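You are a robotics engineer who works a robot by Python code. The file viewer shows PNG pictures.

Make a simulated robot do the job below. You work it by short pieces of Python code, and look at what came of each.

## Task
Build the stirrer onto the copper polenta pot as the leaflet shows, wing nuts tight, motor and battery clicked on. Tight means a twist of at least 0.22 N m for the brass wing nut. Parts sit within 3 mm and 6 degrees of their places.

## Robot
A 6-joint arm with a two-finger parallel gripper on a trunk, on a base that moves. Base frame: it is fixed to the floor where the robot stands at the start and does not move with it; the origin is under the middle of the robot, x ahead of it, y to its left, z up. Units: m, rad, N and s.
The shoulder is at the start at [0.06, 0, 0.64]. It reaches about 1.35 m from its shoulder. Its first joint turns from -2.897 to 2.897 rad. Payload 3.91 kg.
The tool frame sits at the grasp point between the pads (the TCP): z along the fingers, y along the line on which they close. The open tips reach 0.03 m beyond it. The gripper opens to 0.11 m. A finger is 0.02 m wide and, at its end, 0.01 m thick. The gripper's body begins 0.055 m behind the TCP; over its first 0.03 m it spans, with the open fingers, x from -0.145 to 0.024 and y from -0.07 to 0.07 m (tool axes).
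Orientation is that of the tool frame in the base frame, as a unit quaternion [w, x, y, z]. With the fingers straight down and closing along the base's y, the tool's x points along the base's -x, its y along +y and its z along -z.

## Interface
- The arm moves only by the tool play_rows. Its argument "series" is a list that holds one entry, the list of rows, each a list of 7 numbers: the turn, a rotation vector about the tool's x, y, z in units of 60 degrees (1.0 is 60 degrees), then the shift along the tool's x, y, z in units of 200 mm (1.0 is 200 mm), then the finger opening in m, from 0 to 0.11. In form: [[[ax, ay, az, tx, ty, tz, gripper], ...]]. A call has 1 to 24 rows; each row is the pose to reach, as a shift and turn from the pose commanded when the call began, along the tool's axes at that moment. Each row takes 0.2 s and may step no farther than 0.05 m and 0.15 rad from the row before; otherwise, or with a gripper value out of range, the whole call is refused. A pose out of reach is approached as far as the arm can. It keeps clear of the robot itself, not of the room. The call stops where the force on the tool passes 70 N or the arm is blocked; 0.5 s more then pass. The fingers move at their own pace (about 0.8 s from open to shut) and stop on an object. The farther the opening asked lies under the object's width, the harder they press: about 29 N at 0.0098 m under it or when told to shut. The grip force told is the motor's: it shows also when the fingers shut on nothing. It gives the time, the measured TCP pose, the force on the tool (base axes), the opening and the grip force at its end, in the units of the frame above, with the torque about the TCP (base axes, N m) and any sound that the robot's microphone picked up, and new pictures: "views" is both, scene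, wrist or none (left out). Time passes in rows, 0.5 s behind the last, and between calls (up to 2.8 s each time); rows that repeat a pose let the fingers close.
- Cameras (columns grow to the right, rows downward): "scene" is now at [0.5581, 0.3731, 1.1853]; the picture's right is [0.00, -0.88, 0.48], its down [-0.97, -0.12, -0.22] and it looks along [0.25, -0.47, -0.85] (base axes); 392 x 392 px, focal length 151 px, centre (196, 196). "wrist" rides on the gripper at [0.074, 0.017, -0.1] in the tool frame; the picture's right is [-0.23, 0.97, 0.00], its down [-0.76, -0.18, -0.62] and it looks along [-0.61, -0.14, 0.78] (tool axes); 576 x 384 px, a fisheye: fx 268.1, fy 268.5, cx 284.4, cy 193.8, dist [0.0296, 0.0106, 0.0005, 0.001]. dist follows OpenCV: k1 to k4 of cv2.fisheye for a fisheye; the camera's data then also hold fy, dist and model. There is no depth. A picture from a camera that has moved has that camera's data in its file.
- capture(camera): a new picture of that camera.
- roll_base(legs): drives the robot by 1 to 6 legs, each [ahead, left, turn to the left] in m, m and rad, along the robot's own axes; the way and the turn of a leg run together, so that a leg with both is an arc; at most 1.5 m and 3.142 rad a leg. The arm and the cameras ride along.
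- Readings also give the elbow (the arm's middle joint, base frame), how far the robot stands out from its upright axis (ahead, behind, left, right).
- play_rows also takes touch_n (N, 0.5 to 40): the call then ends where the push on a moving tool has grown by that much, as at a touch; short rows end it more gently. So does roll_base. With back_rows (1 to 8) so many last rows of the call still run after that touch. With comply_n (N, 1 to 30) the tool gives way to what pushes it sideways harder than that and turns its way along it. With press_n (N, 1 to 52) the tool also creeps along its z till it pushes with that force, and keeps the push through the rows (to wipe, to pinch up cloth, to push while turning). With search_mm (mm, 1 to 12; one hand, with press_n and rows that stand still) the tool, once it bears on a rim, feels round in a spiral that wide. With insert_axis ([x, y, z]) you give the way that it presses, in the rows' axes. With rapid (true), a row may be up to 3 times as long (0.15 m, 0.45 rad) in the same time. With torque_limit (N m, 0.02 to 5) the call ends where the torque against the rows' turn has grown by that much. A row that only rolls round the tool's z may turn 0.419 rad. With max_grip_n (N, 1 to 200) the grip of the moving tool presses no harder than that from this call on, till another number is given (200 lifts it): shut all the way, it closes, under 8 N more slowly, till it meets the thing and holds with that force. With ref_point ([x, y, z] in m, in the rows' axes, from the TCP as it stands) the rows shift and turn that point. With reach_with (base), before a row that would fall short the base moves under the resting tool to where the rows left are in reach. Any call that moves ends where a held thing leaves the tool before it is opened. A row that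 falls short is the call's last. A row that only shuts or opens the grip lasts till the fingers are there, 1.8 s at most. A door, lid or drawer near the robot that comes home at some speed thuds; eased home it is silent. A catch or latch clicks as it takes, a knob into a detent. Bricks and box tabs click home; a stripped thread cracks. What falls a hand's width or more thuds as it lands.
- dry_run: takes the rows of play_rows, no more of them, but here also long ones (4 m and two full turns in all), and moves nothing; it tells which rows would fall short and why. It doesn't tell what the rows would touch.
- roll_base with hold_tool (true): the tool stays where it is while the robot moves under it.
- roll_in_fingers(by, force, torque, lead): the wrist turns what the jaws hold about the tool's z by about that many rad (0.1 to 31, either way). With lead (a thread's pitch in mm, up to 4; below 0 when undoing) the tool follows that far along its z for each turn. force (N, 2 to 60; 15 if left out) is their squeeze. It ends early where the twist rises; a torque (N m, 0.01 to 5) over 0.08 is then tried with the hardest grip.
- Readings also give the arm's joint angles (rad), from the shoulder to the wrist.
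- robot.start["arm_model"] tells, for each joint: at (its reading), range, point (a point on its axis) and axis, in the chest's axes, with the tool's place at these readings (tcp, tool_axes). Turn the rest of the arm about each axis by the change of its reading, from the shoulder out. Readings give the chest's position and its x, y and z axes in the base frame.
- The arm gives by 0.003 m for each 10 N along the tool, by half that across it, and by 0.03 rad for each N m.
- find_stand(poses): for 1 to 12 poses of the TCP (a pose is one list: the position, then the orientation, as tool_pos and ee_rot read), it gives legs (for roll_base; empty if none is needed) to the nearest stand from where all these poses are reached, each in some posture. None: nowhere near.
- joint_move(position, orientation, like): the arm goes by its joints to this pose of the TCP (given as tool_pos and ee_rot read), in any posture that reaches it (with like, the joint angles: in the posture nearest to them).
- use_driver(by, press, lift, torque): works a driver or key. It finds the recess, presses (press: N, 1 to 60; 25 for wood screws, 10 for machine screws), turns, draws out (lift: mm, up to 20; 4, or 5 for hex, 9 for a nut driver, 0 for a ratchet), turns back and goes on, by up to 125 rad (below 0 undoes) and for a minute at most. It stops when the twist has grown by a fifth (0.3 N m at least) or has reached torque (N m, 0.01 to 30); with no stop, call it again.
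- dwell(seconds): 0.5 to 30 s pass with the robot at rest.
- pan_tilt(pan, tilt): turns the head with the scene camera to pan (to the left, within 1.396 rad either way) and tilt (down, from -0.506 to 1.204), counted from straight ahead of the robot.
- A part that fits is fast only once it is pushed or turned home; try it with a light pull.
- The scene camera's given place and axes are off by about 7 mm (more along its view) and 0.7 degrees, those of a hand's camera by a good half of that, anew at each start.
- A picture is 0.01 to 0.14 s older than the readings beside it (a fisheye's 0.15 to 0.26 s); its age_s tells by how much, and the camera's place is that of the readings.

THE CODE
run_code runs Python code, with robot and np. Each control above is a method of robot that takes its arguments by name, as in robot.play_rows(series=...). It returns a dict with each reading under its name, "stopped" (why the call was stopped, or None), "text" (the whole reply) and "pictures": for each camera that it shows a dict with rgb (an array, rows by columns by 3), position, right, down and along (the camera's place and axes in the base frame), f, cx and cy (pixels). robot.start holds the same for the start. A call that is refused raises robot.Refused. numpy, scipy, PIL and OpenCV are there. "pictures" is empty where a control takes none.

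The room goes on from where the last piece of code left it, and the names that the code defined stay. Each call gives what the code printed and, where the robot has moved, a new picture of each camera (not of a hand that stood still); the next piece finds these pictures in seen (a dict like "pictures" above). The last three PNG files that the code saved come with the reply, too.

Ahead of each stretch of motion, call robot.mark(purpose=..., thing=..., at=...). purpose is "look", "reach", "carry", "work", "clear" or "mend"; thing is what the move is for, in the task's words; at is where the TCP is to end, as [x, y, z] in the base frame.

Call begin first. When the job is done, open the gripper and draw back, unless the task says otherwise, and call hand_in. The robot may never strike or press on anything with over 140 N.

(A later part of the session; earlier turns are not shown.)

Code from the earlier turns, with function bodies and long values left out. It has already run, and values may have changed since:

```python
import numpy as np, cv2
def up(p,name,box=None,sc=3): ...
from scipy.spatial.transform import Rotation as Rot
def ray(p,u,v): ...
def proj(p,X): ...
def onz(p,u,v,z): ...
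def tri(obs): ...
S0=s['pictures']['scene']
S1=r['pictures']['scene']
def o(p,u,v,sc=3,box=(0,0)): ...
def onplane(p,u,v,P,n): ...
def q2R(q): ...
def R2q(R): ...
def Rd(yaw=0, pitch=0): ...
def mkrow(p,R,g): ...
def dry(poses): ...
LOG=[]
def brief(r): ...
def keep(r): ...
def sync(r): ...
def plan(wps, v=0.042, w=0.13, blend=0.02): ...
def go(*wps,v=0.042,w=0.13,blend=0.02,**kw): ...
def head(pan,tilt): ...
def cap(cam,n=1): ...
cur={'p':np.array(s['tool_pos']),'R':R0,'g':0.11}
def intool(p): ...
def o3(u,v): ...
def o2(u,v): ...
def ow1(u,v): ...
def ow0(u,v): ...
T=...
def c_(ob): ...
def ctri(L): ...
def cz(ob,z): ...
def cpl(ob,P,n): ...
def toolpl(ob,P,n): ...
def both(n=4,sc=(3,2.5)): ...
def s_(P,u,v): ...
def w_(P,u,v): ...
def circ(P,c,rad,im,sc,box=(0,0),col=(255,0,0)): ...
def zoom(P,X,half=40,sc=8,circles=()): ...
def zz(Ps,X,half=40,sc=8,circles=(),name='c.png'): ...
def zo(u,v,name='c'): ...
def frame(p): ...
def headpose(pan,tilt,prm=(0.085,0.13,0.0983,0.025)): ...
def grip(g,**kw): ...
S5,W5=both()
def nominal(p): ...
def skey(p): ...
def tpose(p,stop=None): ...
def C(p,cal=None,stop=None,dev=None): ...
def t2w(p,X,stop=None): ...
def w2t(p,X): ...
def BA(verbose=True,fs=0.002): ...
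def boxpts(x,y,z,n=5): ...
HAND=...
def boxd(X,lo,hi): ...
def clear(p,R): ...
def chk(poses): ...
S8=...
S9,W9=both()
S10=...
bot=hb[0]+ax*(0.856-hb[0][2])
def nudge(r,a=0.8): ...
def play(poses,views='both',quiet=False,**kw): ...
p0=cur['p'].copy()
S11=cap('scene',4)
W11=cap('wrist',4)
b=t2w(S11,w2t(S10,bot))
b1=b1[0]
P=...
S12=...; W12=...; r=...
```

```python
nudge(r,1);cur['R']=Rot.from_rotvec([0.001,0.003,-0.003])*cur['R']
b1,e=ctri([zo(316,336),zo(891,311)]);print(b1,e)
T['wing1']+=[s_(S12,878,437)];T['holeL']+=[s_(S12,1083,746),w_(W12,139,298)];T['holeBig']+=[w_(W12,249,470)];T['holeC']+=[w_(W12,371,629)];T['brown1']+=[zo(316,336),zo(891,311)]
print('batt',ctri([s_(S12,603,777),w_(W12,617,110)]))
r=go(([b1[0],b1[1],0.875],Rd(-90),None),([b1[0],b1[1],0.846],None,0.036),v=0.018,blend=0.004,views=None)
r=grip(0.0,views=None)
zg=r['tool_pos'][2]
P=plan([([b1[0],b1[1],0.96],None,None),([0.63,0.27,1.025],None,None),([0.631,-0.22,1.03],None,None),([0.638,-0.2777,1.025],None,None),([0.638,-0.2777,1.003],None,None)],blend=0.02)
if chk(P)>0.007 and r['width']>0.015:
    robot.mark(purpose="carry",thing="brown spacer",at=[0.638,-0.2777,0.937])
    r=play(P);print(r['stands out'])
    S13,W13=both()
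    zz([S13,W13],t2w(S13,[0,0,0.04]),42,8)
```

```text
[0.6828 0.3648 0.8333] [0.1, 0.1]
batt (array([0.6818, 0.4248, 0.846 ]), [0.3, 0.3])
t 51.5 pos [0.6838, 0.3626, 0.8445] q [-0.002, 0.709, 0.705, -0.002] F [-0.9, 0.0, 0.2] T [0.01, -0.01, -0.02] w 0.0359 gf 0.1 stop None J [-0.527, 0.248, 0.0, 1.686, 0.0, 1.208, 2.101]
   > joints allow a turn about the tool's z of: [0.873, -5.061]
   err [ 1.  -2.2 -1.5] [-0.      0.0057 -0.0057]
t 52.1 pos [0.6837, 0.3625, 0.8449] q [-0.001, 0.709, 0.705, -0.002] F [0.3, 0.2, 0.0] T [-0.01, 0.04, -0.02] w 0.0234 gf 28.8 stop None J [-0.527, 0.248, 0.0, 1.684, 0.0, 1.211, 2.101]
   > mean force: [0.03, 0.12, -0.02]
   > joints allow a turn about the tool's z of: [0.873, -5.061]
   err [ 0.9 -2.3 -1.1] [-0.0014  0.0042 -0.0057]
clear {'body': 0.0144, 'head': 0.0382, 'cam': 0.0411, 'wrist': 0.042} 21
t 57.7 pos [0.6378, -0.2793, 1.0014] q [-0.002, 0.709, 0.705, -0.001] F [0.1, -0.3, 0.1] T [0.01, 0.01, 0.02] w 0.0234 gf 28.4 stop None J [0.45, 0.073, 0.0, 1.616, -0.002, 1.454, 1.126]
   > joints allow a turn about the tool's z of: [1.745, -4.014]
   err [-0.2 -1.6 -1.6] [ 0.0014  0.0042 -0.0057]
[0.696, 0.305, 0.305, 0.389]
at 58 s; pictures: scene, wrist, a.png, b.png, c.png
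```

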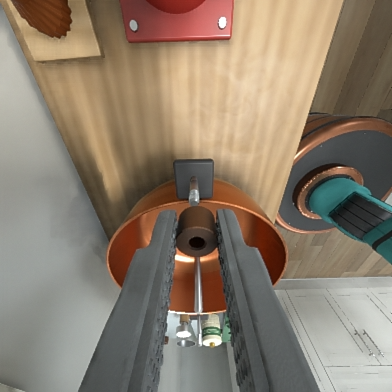

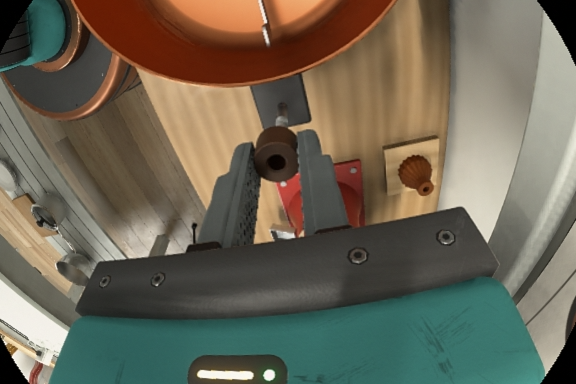

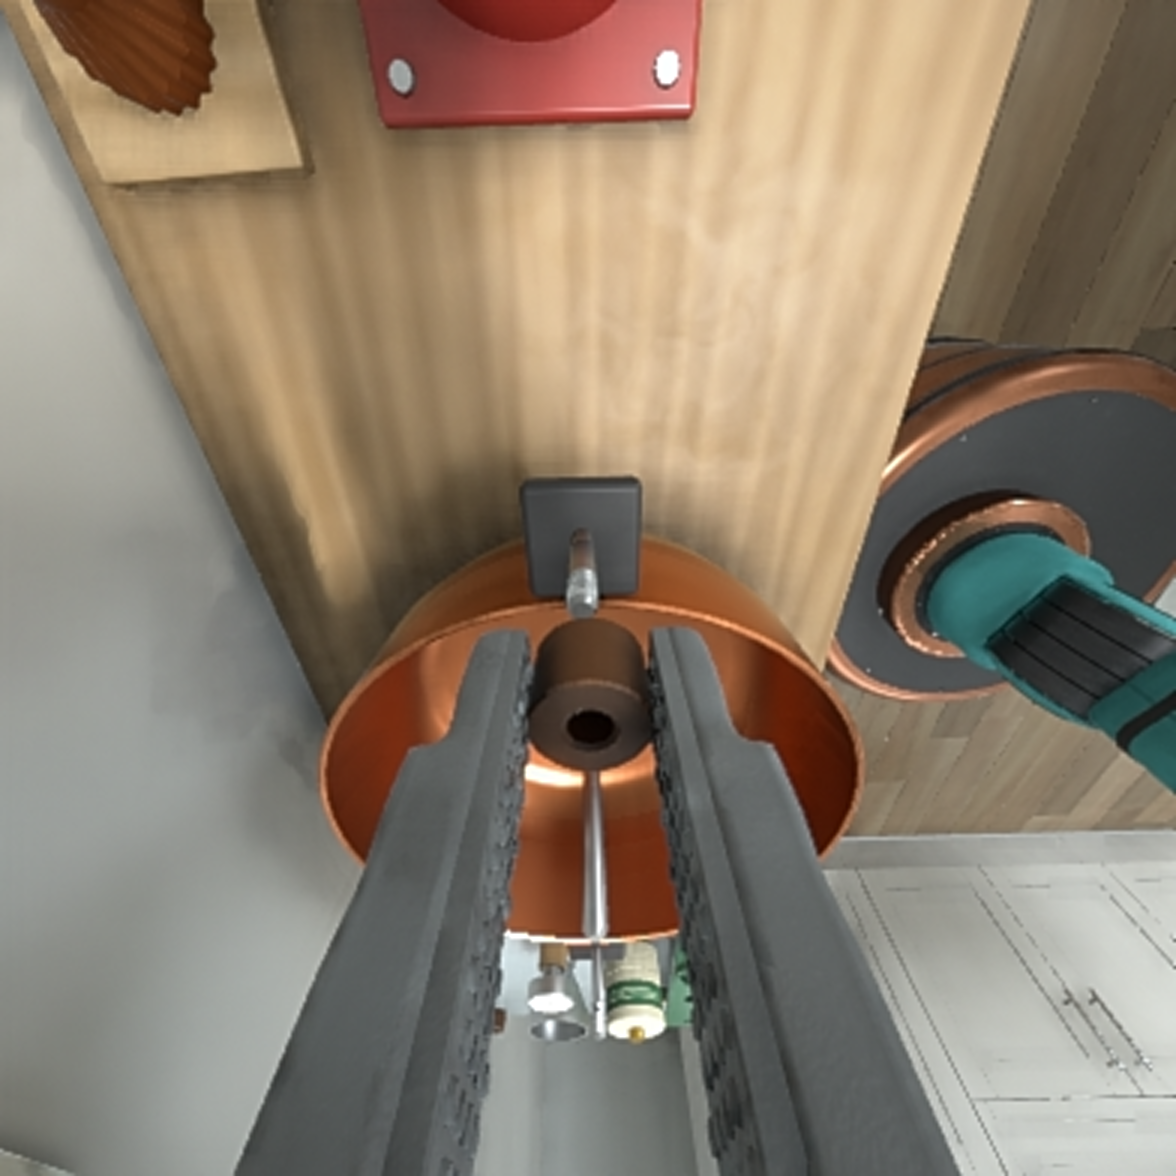

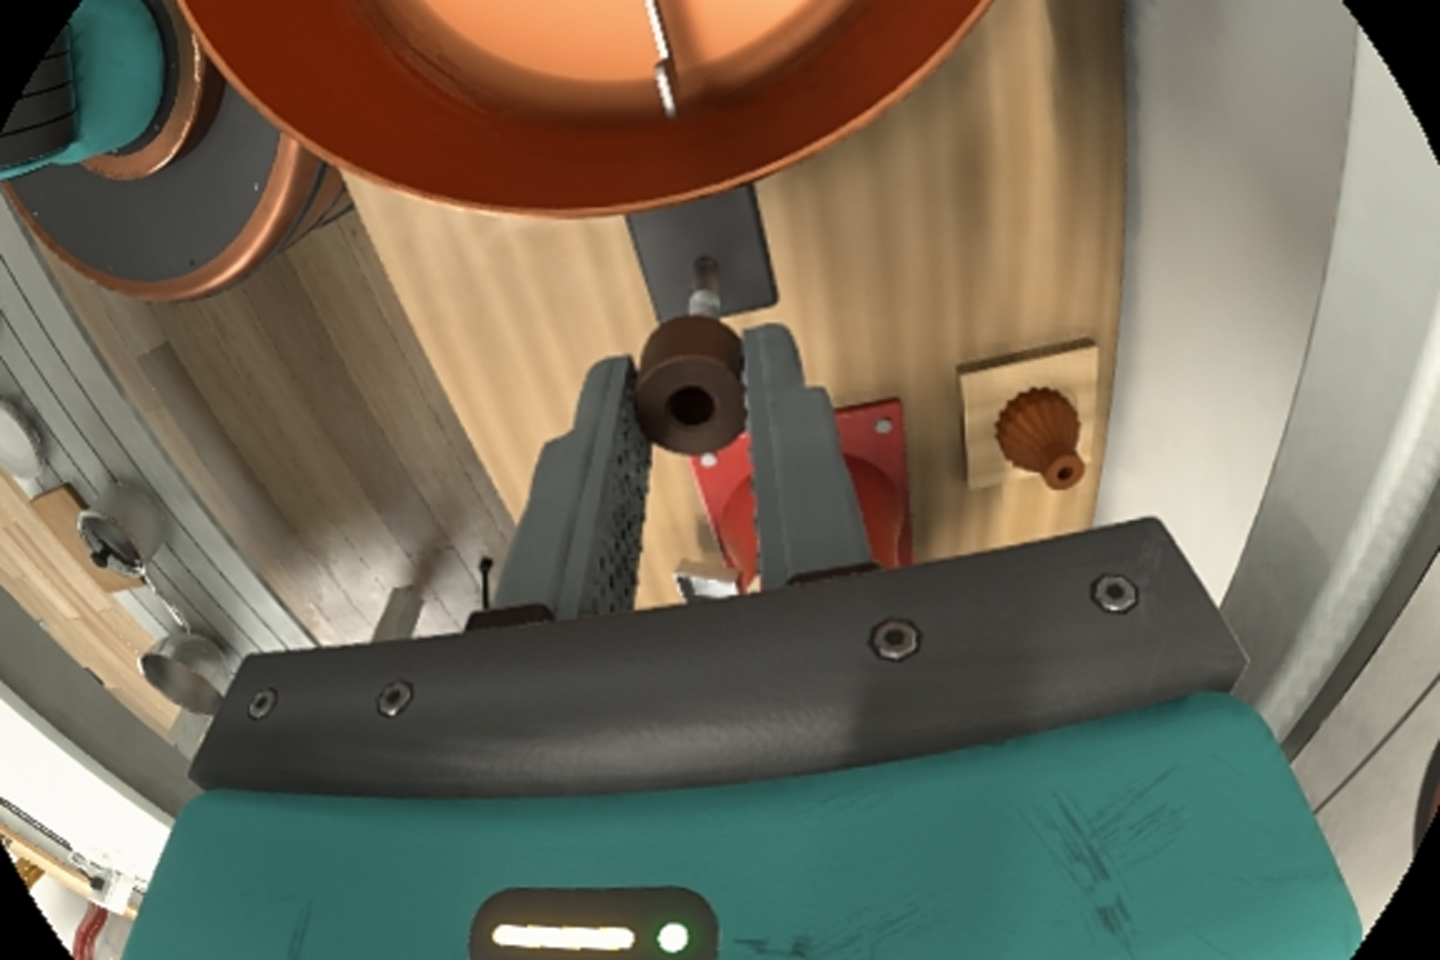

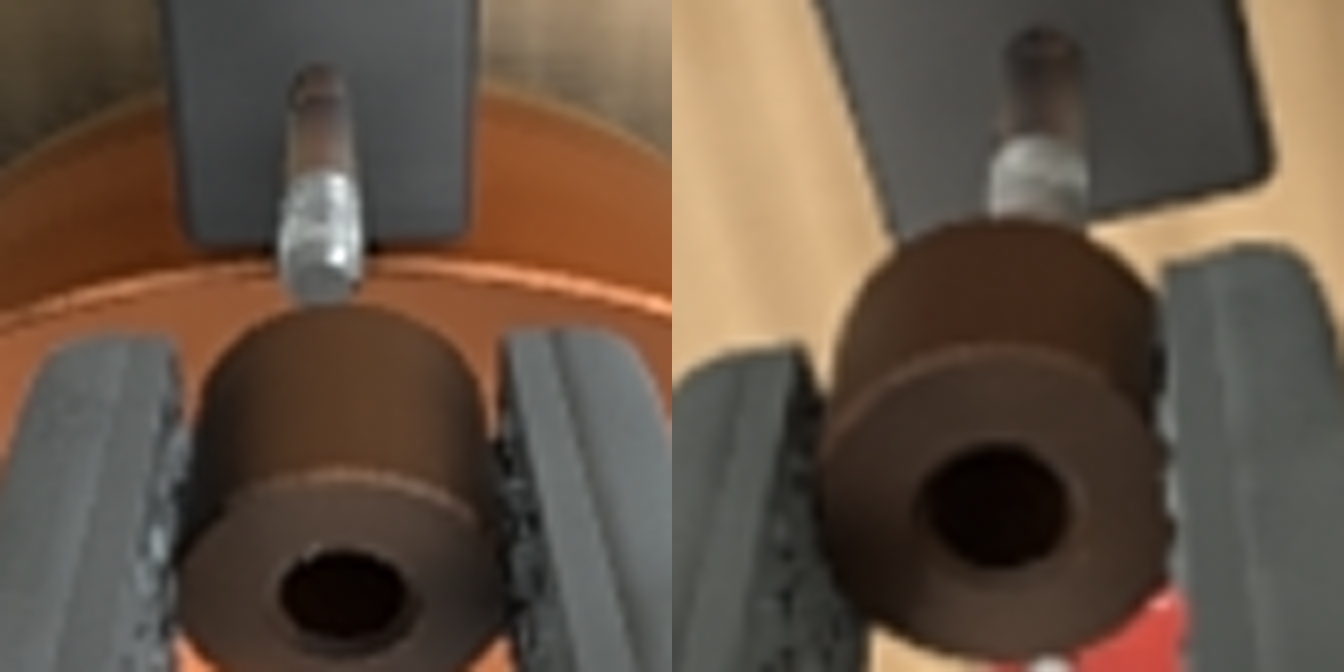

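```python
sb=ctri([zo(320,93),zo(1042,63)]);sh=ctri([zo(343,597),zo(994,508)]);print(sb,sh,w2t(S13,sh[0]))
st=cpl(zo(321,277),sb[0],[0,1,0]);print(st)
bot=sh[0]-[0,0,0.0215]
zz([S13,W13],t2w(S13,[0,0,0.04]),42,8,[(sb[0],0.0042),(sh[0],0.012),(bot,0.012),(st-[0,0,0.02],0.0042)])
print('mill rim',cz(o3(1222,450),1.0),cz(o3(1222,450),1.03),'nut',ctri([ow1(236,457),o(S1,643,728),o(S0,1128,621)]),'hopper',ctri([ow1(240,393),o(S1,628,728),o(S0,1085,624)]),'knob',ctri([ow1(132,520),o(S1,672,731)]))
```

```text
(array([ 0.6396, -0.278 ,  0.9061]), [0.3, 0.3]) (array([ 0.6377, -0.2768,  0.9883]), [0.1, 0.1]) [ 0.0025 -0.      0.0131]
[ 0.6395 -0.278   0.9491]
mill rim [ 0.6499 -0.4023  1.    ] [ 0.6329 -0.3702  1.03  ] nut (array([ 0.6506, -0.4776,  1.0244]), [2.4, 6.9, 4.6]) hopper (array([ 0.6522, -0.4817,  0.9878]), [2.8, 1.3, 2.5]) knob (array([ 0.6556, -0.597 ,  1.0438]), [1.8, 1.8])
at 58 s; pictures: c.png
```

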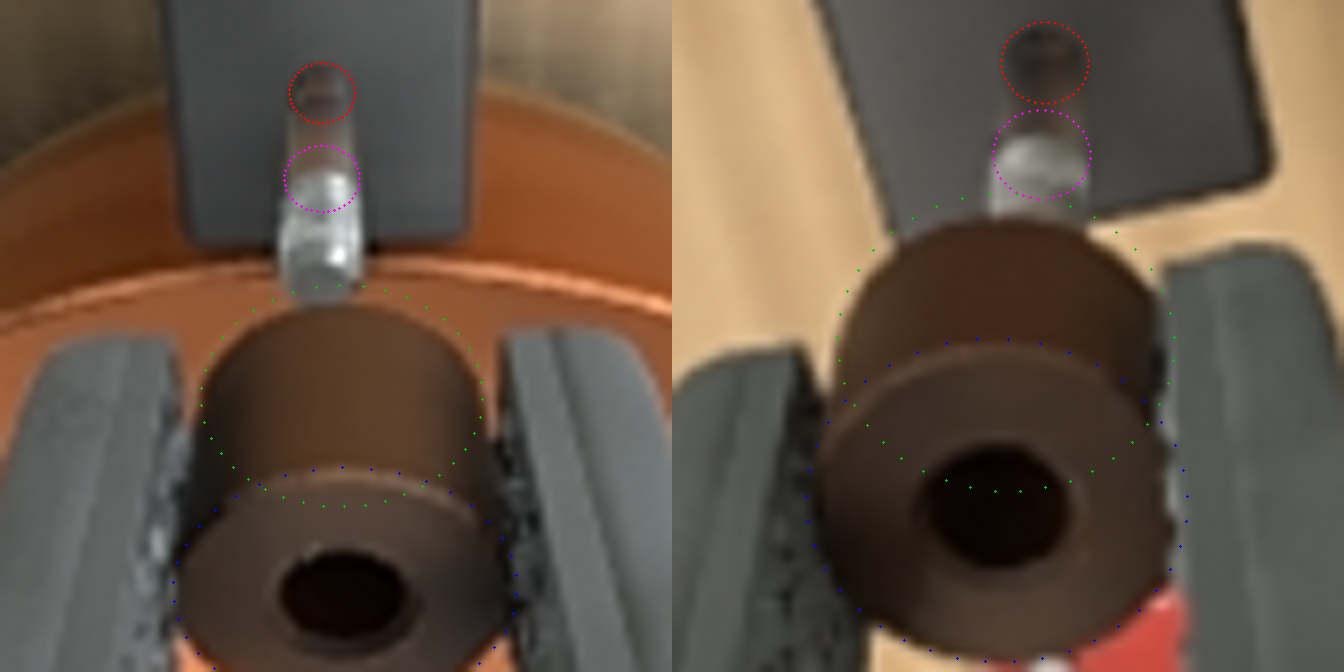

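```python
nudge(r,1)
p0=cur['p']+[0.0018,-0.0012,0]
r=go((p0+[0,0,-0.01],None,None),(p0+[0,0,-0.067],None,None),v=0.005,blend=0.001,touch_n=6)
S14,W14=both()
```

```text
t 61.2 pos [0.64, -0.2813, 0.9399] q [-0.002, 0.709, 0.705, -0.001] F [-0.4, -0.7, 2.1] T [-0.03, -0.01, -0.02] w 0.0234 gf 28.5 stop stopped in row 15: the force on the tool changed by as much as was asked; the commanded pose now lies on the row's line, as far along as the tool got J [0.452, 0.087, 0.0, 1.712, -0.002, 1.342, 1.124]
   > joints allow a turn about the tool's z of: [1.745, -4.014]
   > stopped in row 15: the force on the tool changed by as much as was asked; the commanded pose now lies on the row's line, as far along as the tool got
   err [0. 0. 0.] [ 0.0014  0.0042 -0.0057]
at 61 s; pictures: scene, wrist, a.png, b.png
```

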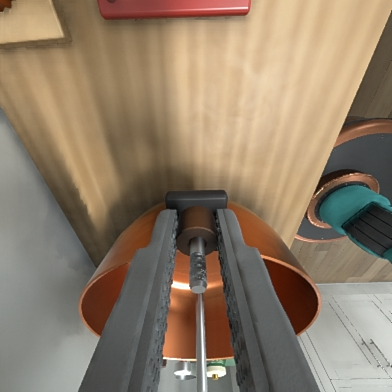

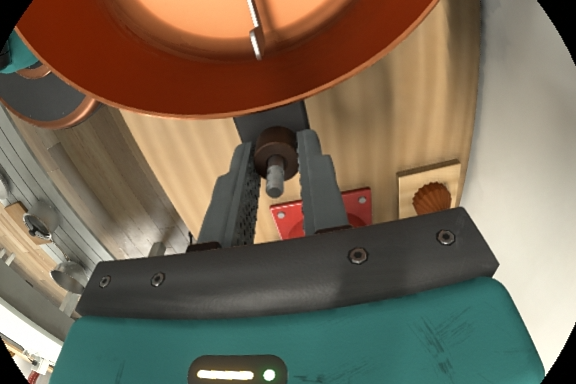

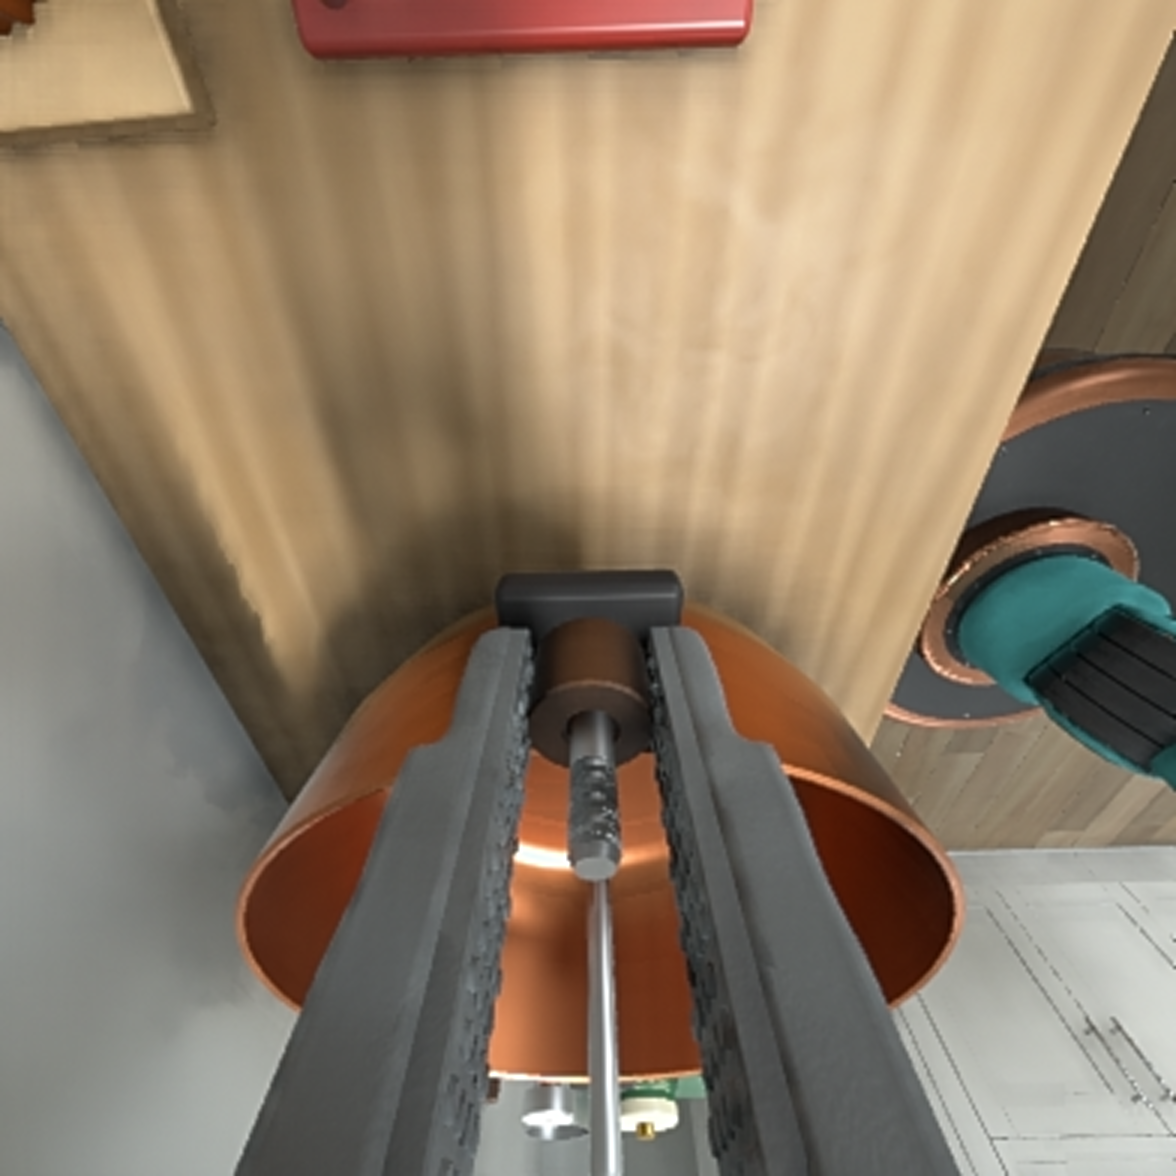

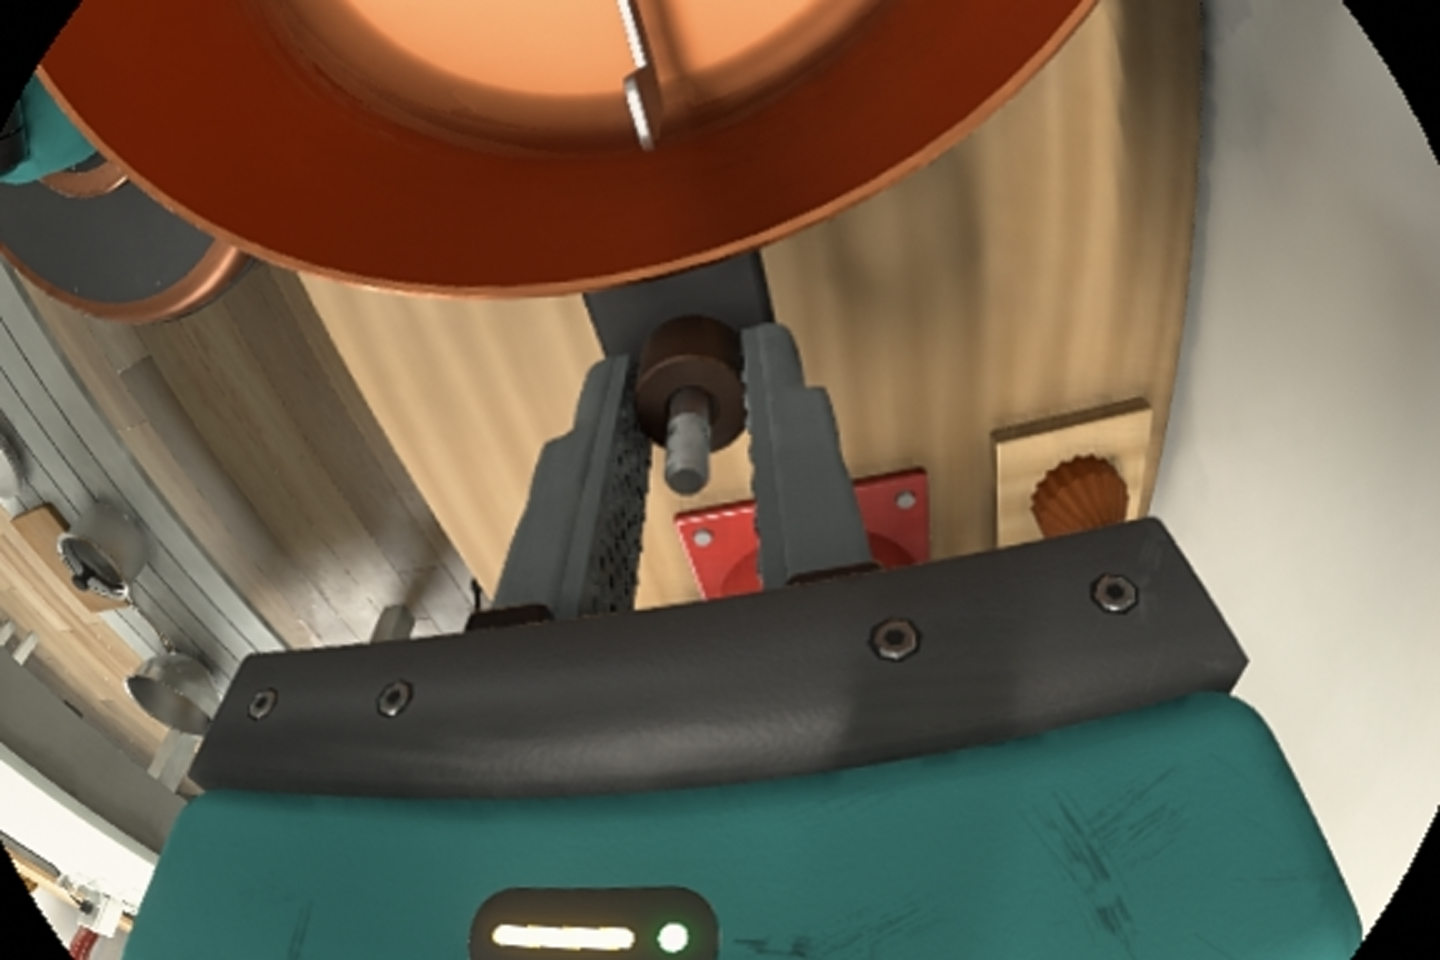

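```python
T['studR']+=[s_(S14,596,868),w_(W14,685,480),zo(321,277)];SR=ctri(T['studR'][-3:-1]);print(SR);SR=SR[0]
print('table back',cz(s_(S12,262,775),0.803),cz(s_(S12,2,345),0.803),cz(w_(W12,1165,5),0.803),cz(s_(S9,456,742),0.803),cz(s_(S9,346,2),0.803))
print('floor/wall',cz(s_(S12,560,900),0),cz(s_(S8,578,945),0),cz(s_(S12,560,830),0),cz(s_(S8,574,815),0))
print('shelf edge',[cz(w_(W13,*uv),1.056) for uv in [(1435,480),(1330,640),(1250,725)]],[cz(w_(W13,*uv),1.056) for uv in [(1356,50),(1325,330),(1235,590)]])
HAND['head']=HAND['head'][HAND['head'][:,0]>-0.113]
b2=ctri(T['brown2'])[0]
for y,pi in [(-90,0),(-70,20),(-65,25),(-65,30)]:
    R=Rd(y,pi);print(y,pi,clear(np.array([b2[0],b2[1],0.826])-R.apply([0,0,0.022]),R))
up(S12,'a.png',box=(150,240,250,340),sc=8)
```

```text
(array([ 0.6397, -0.2781,  0.9516]), [0.1, 0.1])
table back [0.8335 0.4766 0.803 ] [0.8345 0.3061 0.803 ] [0.8345 0.429  0.803 ] [0.835  0.3848 0.803 ] [0.8364 0.1016 0.803 ]
floor/wall [0.83  2.328 0.   ] [0.8103 1.9764 0.    ] [0.8056 1.8443 0.    ] [0.811  1.3694 0.    ]
shelf edge [array([ 0.7464, -0.2666,  1.056 ]), array([ 0.7418, -0.3001,  1.056 ]), array([ 0.7344, -0.3236,  1.056 ])] [array([ 0.7108, -0.2131,  1.056 ]), array([ 0.7128, -0.2396,  1.056 ]), array([ 0.7126, -0.2776,  1.056 ])]
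-90 0 {'body': np.float64(-0.0009697065750262635), 'head': np.float64(0.022846310414603943), 'cam': np.float64(0.02212029342497368), 'wrist': np.float64(0.0074478555820920445)}
-70 20 {'body': np.float64(0.0046791226764021365), 'head': np.float64(0.002977895262017749), 'cam': np.float64(0.04379582422169315), 'wrist': np.float64(0.024764232853254797)}
-65 25 {'body': np.float64(0.009807296630022777), 'head': np.float64(0.004000432810899124), 'cam': np.float64(0.05283487312637902), 'wrist': np.float64(0.034491528024556906)}
-65 30 {'body': np.float64(0.01249083647840099), 'head': np.float64(0.00927924882519282), 'cam': np.float64(0.05600091848998123), 'wrist': np.float64(0.03960014196923867)}
at 61 s; pictures: a.png
```

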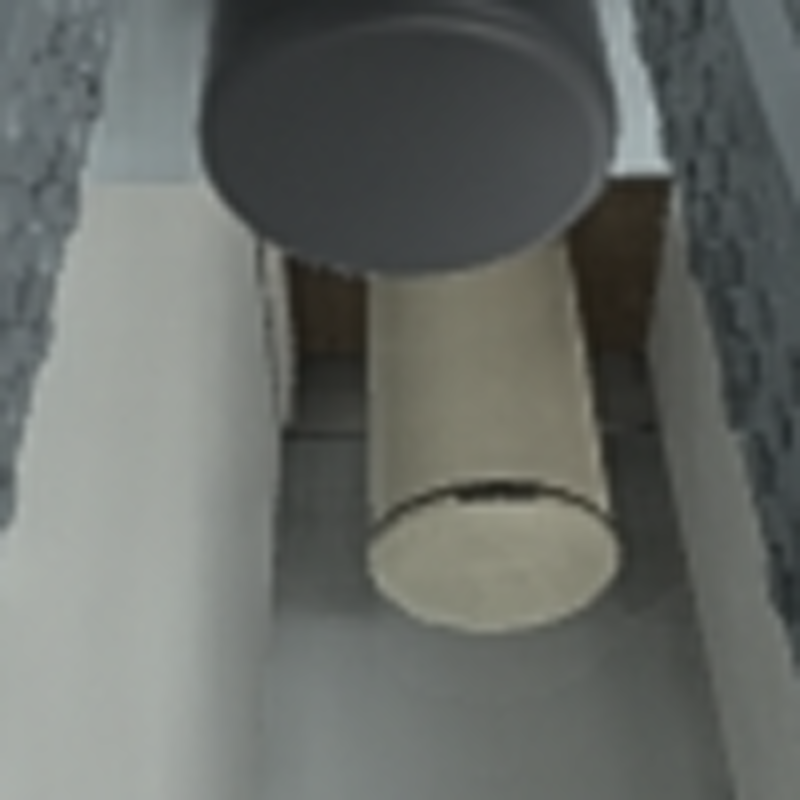

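```python
def clear(p,R):
    out={}
    for k,H in HAND.items():
        X0=np.array(p)+R.apply(H);X=X0+np.outer(X0[:,1]-0.118,[0.013,0,0])
        Y=X.copy();Y[:,0]-=0.27*np.maximum(X[:,2]-1.075,0)
        mill=np.maximum(np.hypot(X0[:,0]-0.652,X0[:,1]+0.482)-0.07,X0[:,2]-1.0).min()
        out[k]=float(min(boxd(X,[.7065,-.345,1.053],[1,.12,1.074]).min(),boxd(Y,[.710,-.325,1.07],[1,.108,1.38]).min(),(0.838-X[:,0]).min(),mill))
    return out
robot.mark(purpose="clear",thing="brown spacer",at=[0.635,-0.28,1.02])
r=grip(0.036,views=None,quiet=True)
P=plan([([0.638,-0.28,1.0],None,None),([0.63,-0.24,1.03],None,None),([0.63,0.26,1.02],None,0.045),([0.755,b2[1],0.95],None,None),([0.763,b2[1],0.885],None,None)],blend=0.02,v=0.045)
if chk(P)>0.007:
    robot.mark(purpose="reach",thing="second brown spacer",at=[b2[0],b2[1],0.846])
    r=play(P);print(r['stands out'])
    S15,W15=both()
    zz([S15,W15],b2,30,10)
```

```text
clear {'body': 0.0123, 'head': 0.0347, 'cam': 0.0354, 'wrist': 0.0208} 22
t 67.4 pos [0.7628, 0.4582, 0.8868] q [0.0, 0.706, 0.708, -0.001] F [0.8, -0.2, -0.4] T [0.02, 0.0, 0.01] w 0.0449 gf 0.1 stop None J [-0.578, 0.428, 0.0, 1.347, 0.002, 1.365, 2.147]
   > joints allow a turn about the tool's z of: [0.873, -5.061]
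   err [-0.2  1.6  1.8] [-0.0014  0.0014  0.0028]
[0.825, 0.305, 0.558, 0.305]
at 67 s; pictures: scene, wrist, a.png, b.png, c.png
```

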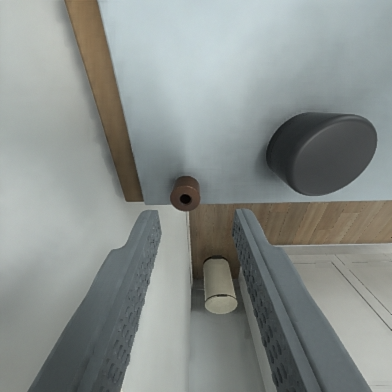

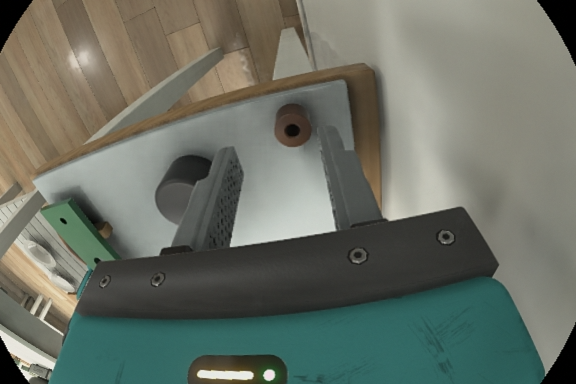

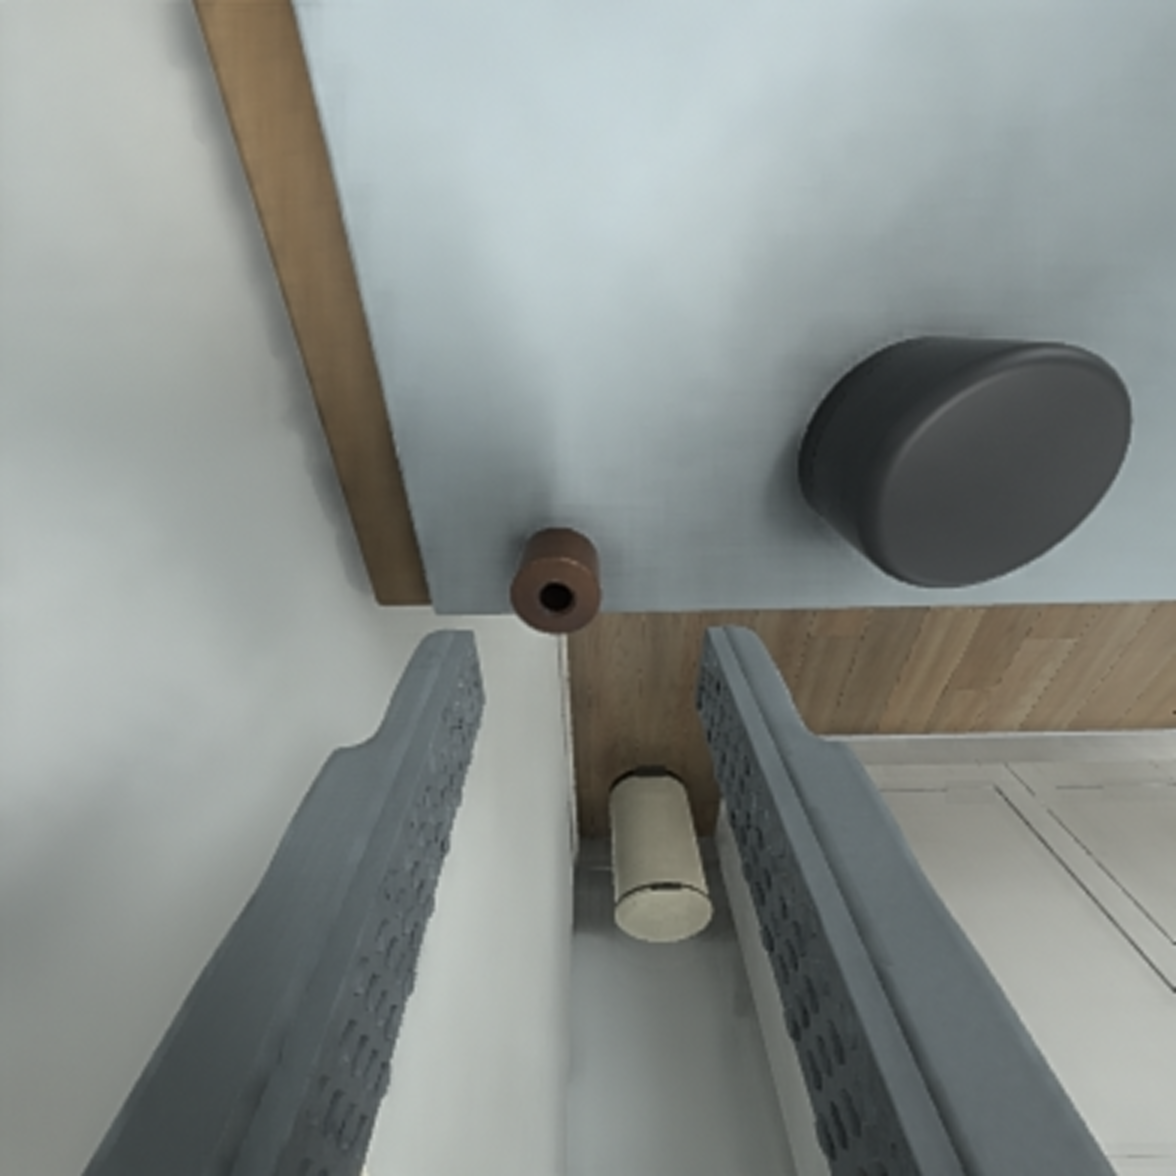

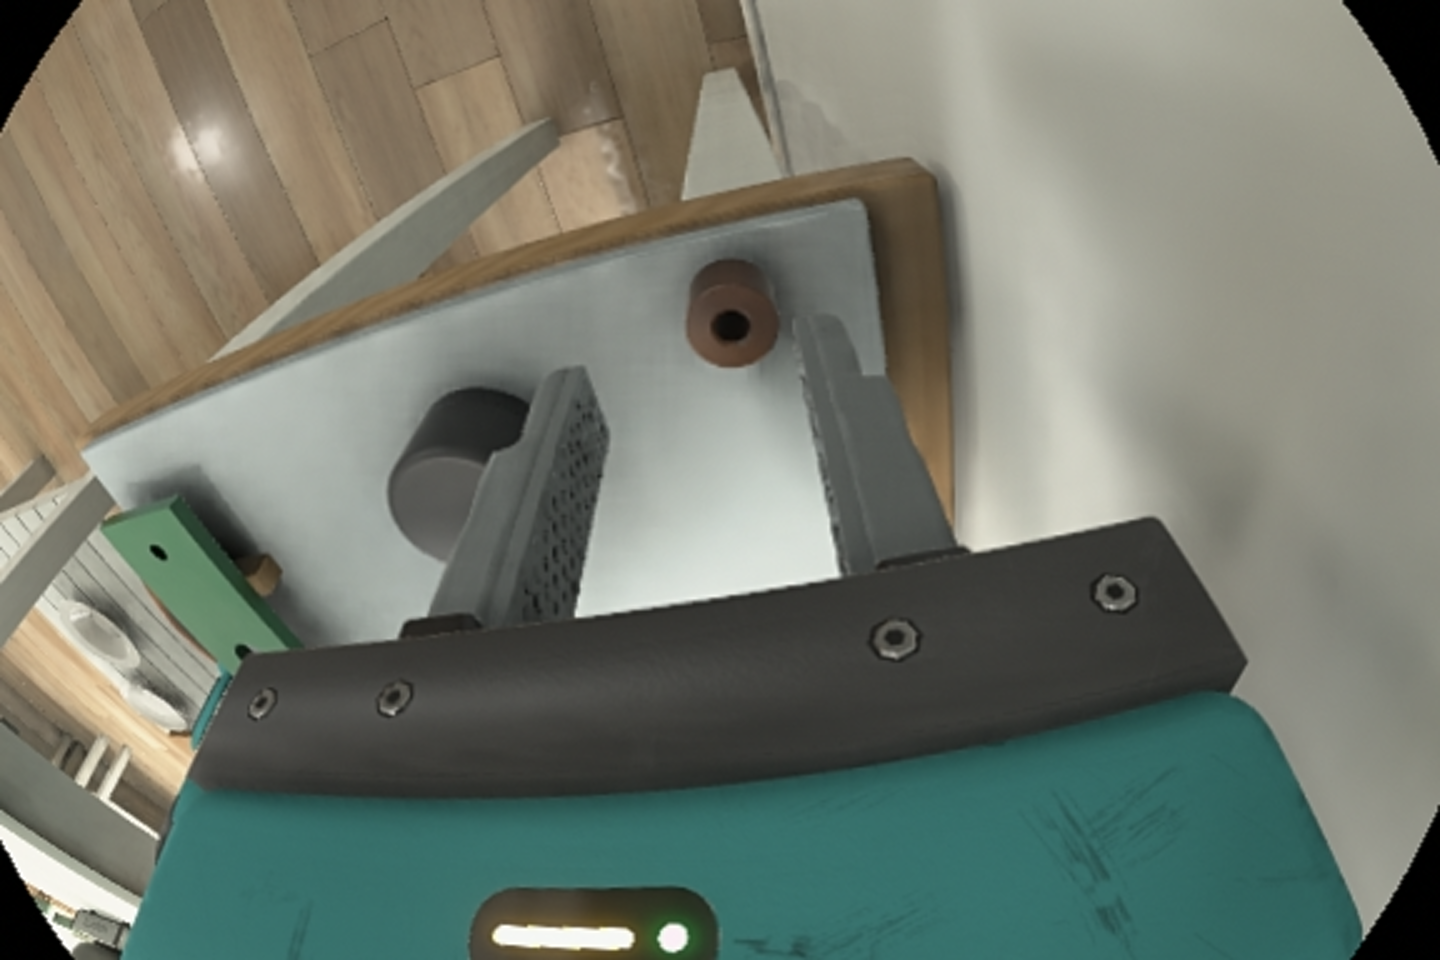

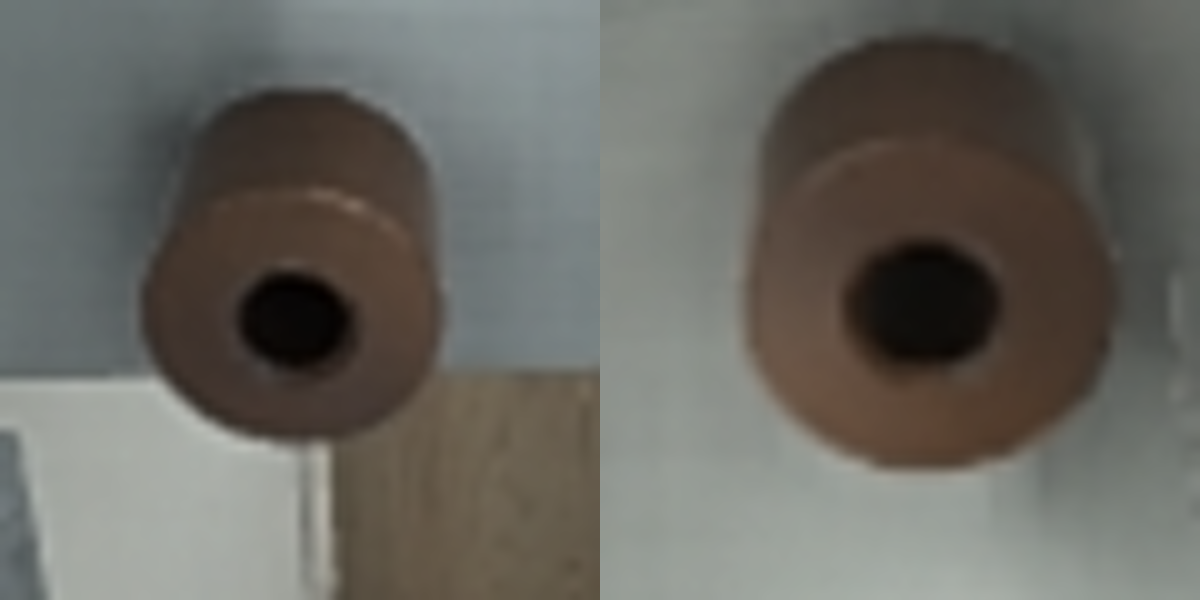

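```python
b2,e=ctri([zo(296,322),zo(925,309)]);print(b2,e)
print(ctri([s_(S15,378,605),w_(W15,936,178)]),ctri([s_(S15,436,614),w_(W15,864,208)]))
print(cz(w_(W15,748,5),0.08),cz(w_(W15,790,170),0.08),cz(s_(S15,559,640),0.08),cz(s_(S15,569,760),0.08))
print([(x['tool_pos'][0],round(x['stands out'][0]-x['tool_pos'][0],4),x['width']) for x in LOG[-14:]])
for uv in [(1160,517),(1247,660),(243,655),(190,775),(1114,594),(262,704),(894,639),(394,698)]: print(uv,toolpl(w_(W15,*uv),[0.022,0,0],[1,0,0]))
```

```text
[0.7712 0.4569 0.8332] [0.1, 0.1]
(array([0.8347, 0.4775, 0.8034]), [0.2, 0.2]) (array([0.8116, 0.475 , 0.8131]), [0.1, 0.1])
[0.8304 0.5416 0.08  ] [0.8398 0.3167 0.08  ] [0.834  1.0376 0.08  ] [0.8239 1.4584 0.08  ]
[(0.7559, 0.0561, 0.037), (0.7634, 0.0566, 0.0241), (0.7635, 0.0565, 0.0096), (0.6409, 0.0571, 0.0096), (0.6389, 0.0551, 0.0096), (0.6372, 0.0568, 0.0096), (0.6372, 0.0568, 0.0296), (0.6848, 0.0652, 0.0385), (0.6838, 0.0682, 0.0359), (0.6837, 0.0683, 0.0234), (0.6378, 0.0582, 0.0234), (0.64, 0.062, 0.0234), (0.6396, 0.0624, 0.036), (0.7628, 0.0622, 0.0449)]
(1160, 517) [ 0.022   0.0563 -0.057 ]
(1247, 660) [ 0.022   0.0561 -0.0757]
(243, 655) [ 0.022  -0.057  -0.0567]
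(190, 775) [ 0.022  -0.0557 -0.0757]
(1114, 594) [ 0.022   0.047  -0.0652]
(262, 704) [ 0.022  -0.0479 -0.0651]
(894, 639) [ 0.022   0.0256 -0.0651]
(394, 698) [ 0.022  -0.0264 -0.065 ]
at 67 s; pictures: none, as the robot has not moved
```

```python
nudge(r,1)
r=go(([0.7675,b2[1],0.868],None,0.042),([0.7682,b2[1],0.847],None,0.04),v=0.005,blend=0.002,touch_n=4,views=None)
print(r['stands out'])
if not r['stopped']:
    r=grip(0.0,views=None)
    P=plan([([0.764,b2[1],0.89],None,None),([0.74,0.43,0.97],None,None),([0.63,0.27,1.025],None,None),([0.6355,0.0272,1.025],None,None),([0.6355,0.0272,1.003],None,None)],blend=0.02)
    if chk(P)>0.004 and r['width']>0.015:
        robot.mark(purpose="carry",thing="second brown spacer",at=[0.636,0.027,0.941])
        r=play(P)
        S16,W16=both()
        zz([S16,W16],t2w(S16,[0,0,0.037]),44,8)
```

```text
t 70.0 pos [0.7689, 0.4553, 0.8461] q [0.0, 0.706, 0.708, -0.001] F [0.1, -0.4, -0.2] T [0.01, -0.01, 0.01] w 0.042 gf 0.1 stop None J [-0.572, 0.447, 0.0, 1.389, 0.002, 1.304, 2.142]
   > joints allow a turn about the tool's z of: [0.873, -5.061]
   err [ 0.7 -1.6 -0.9] [-0.0014  0.0014  0.0028]
[0.834, 0.305, 0.556, 0.305]
t 70.5 pos [0.7686, 0.455, 0.846] q [-0.001, 0.707, 0.708, -0.003] F [-0.9, 0.5, 0.3] T [0.01, 0.0, -0.03] w 0.0228 gf 29.4 stop None J [-0.571, 0.447, 0.0, 1.389, 0.0, 1.306, 2.142]
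   > mean force: [0.08, -0.03, 0.05]
   > joints allow a turn about the tool's z of: [0.873, -5.061]
   err [ 0.4 -1.9 -1. ] [-0.0028  0.0057  0.0014]
clear {'body': 0.0089, 'head': 0.0327, 'cam': 0.032, 'wrist': 0.0173} 16
t 74.9 pos [0.6353, 0.0278, 1.0019] q [-0.001, 0.707, 0.708, -0.003] F [0.5, 0.6, 0.7] T [-0.02, -0.03, -0.03] w 0.0228 gf 29.4 stop None J [-0.047, -0.037, 0.0, 1.737, -0.002, 1.443, 1.616]
   > joints allow a turn about the tool's z of: [1.396, -4.538]
   err [-0.2  0.6 -1.1] [-0.0028  0.0057  0.0014]
at 75 s; pictures: scene, wrist, a.png, b.png, c.png
```

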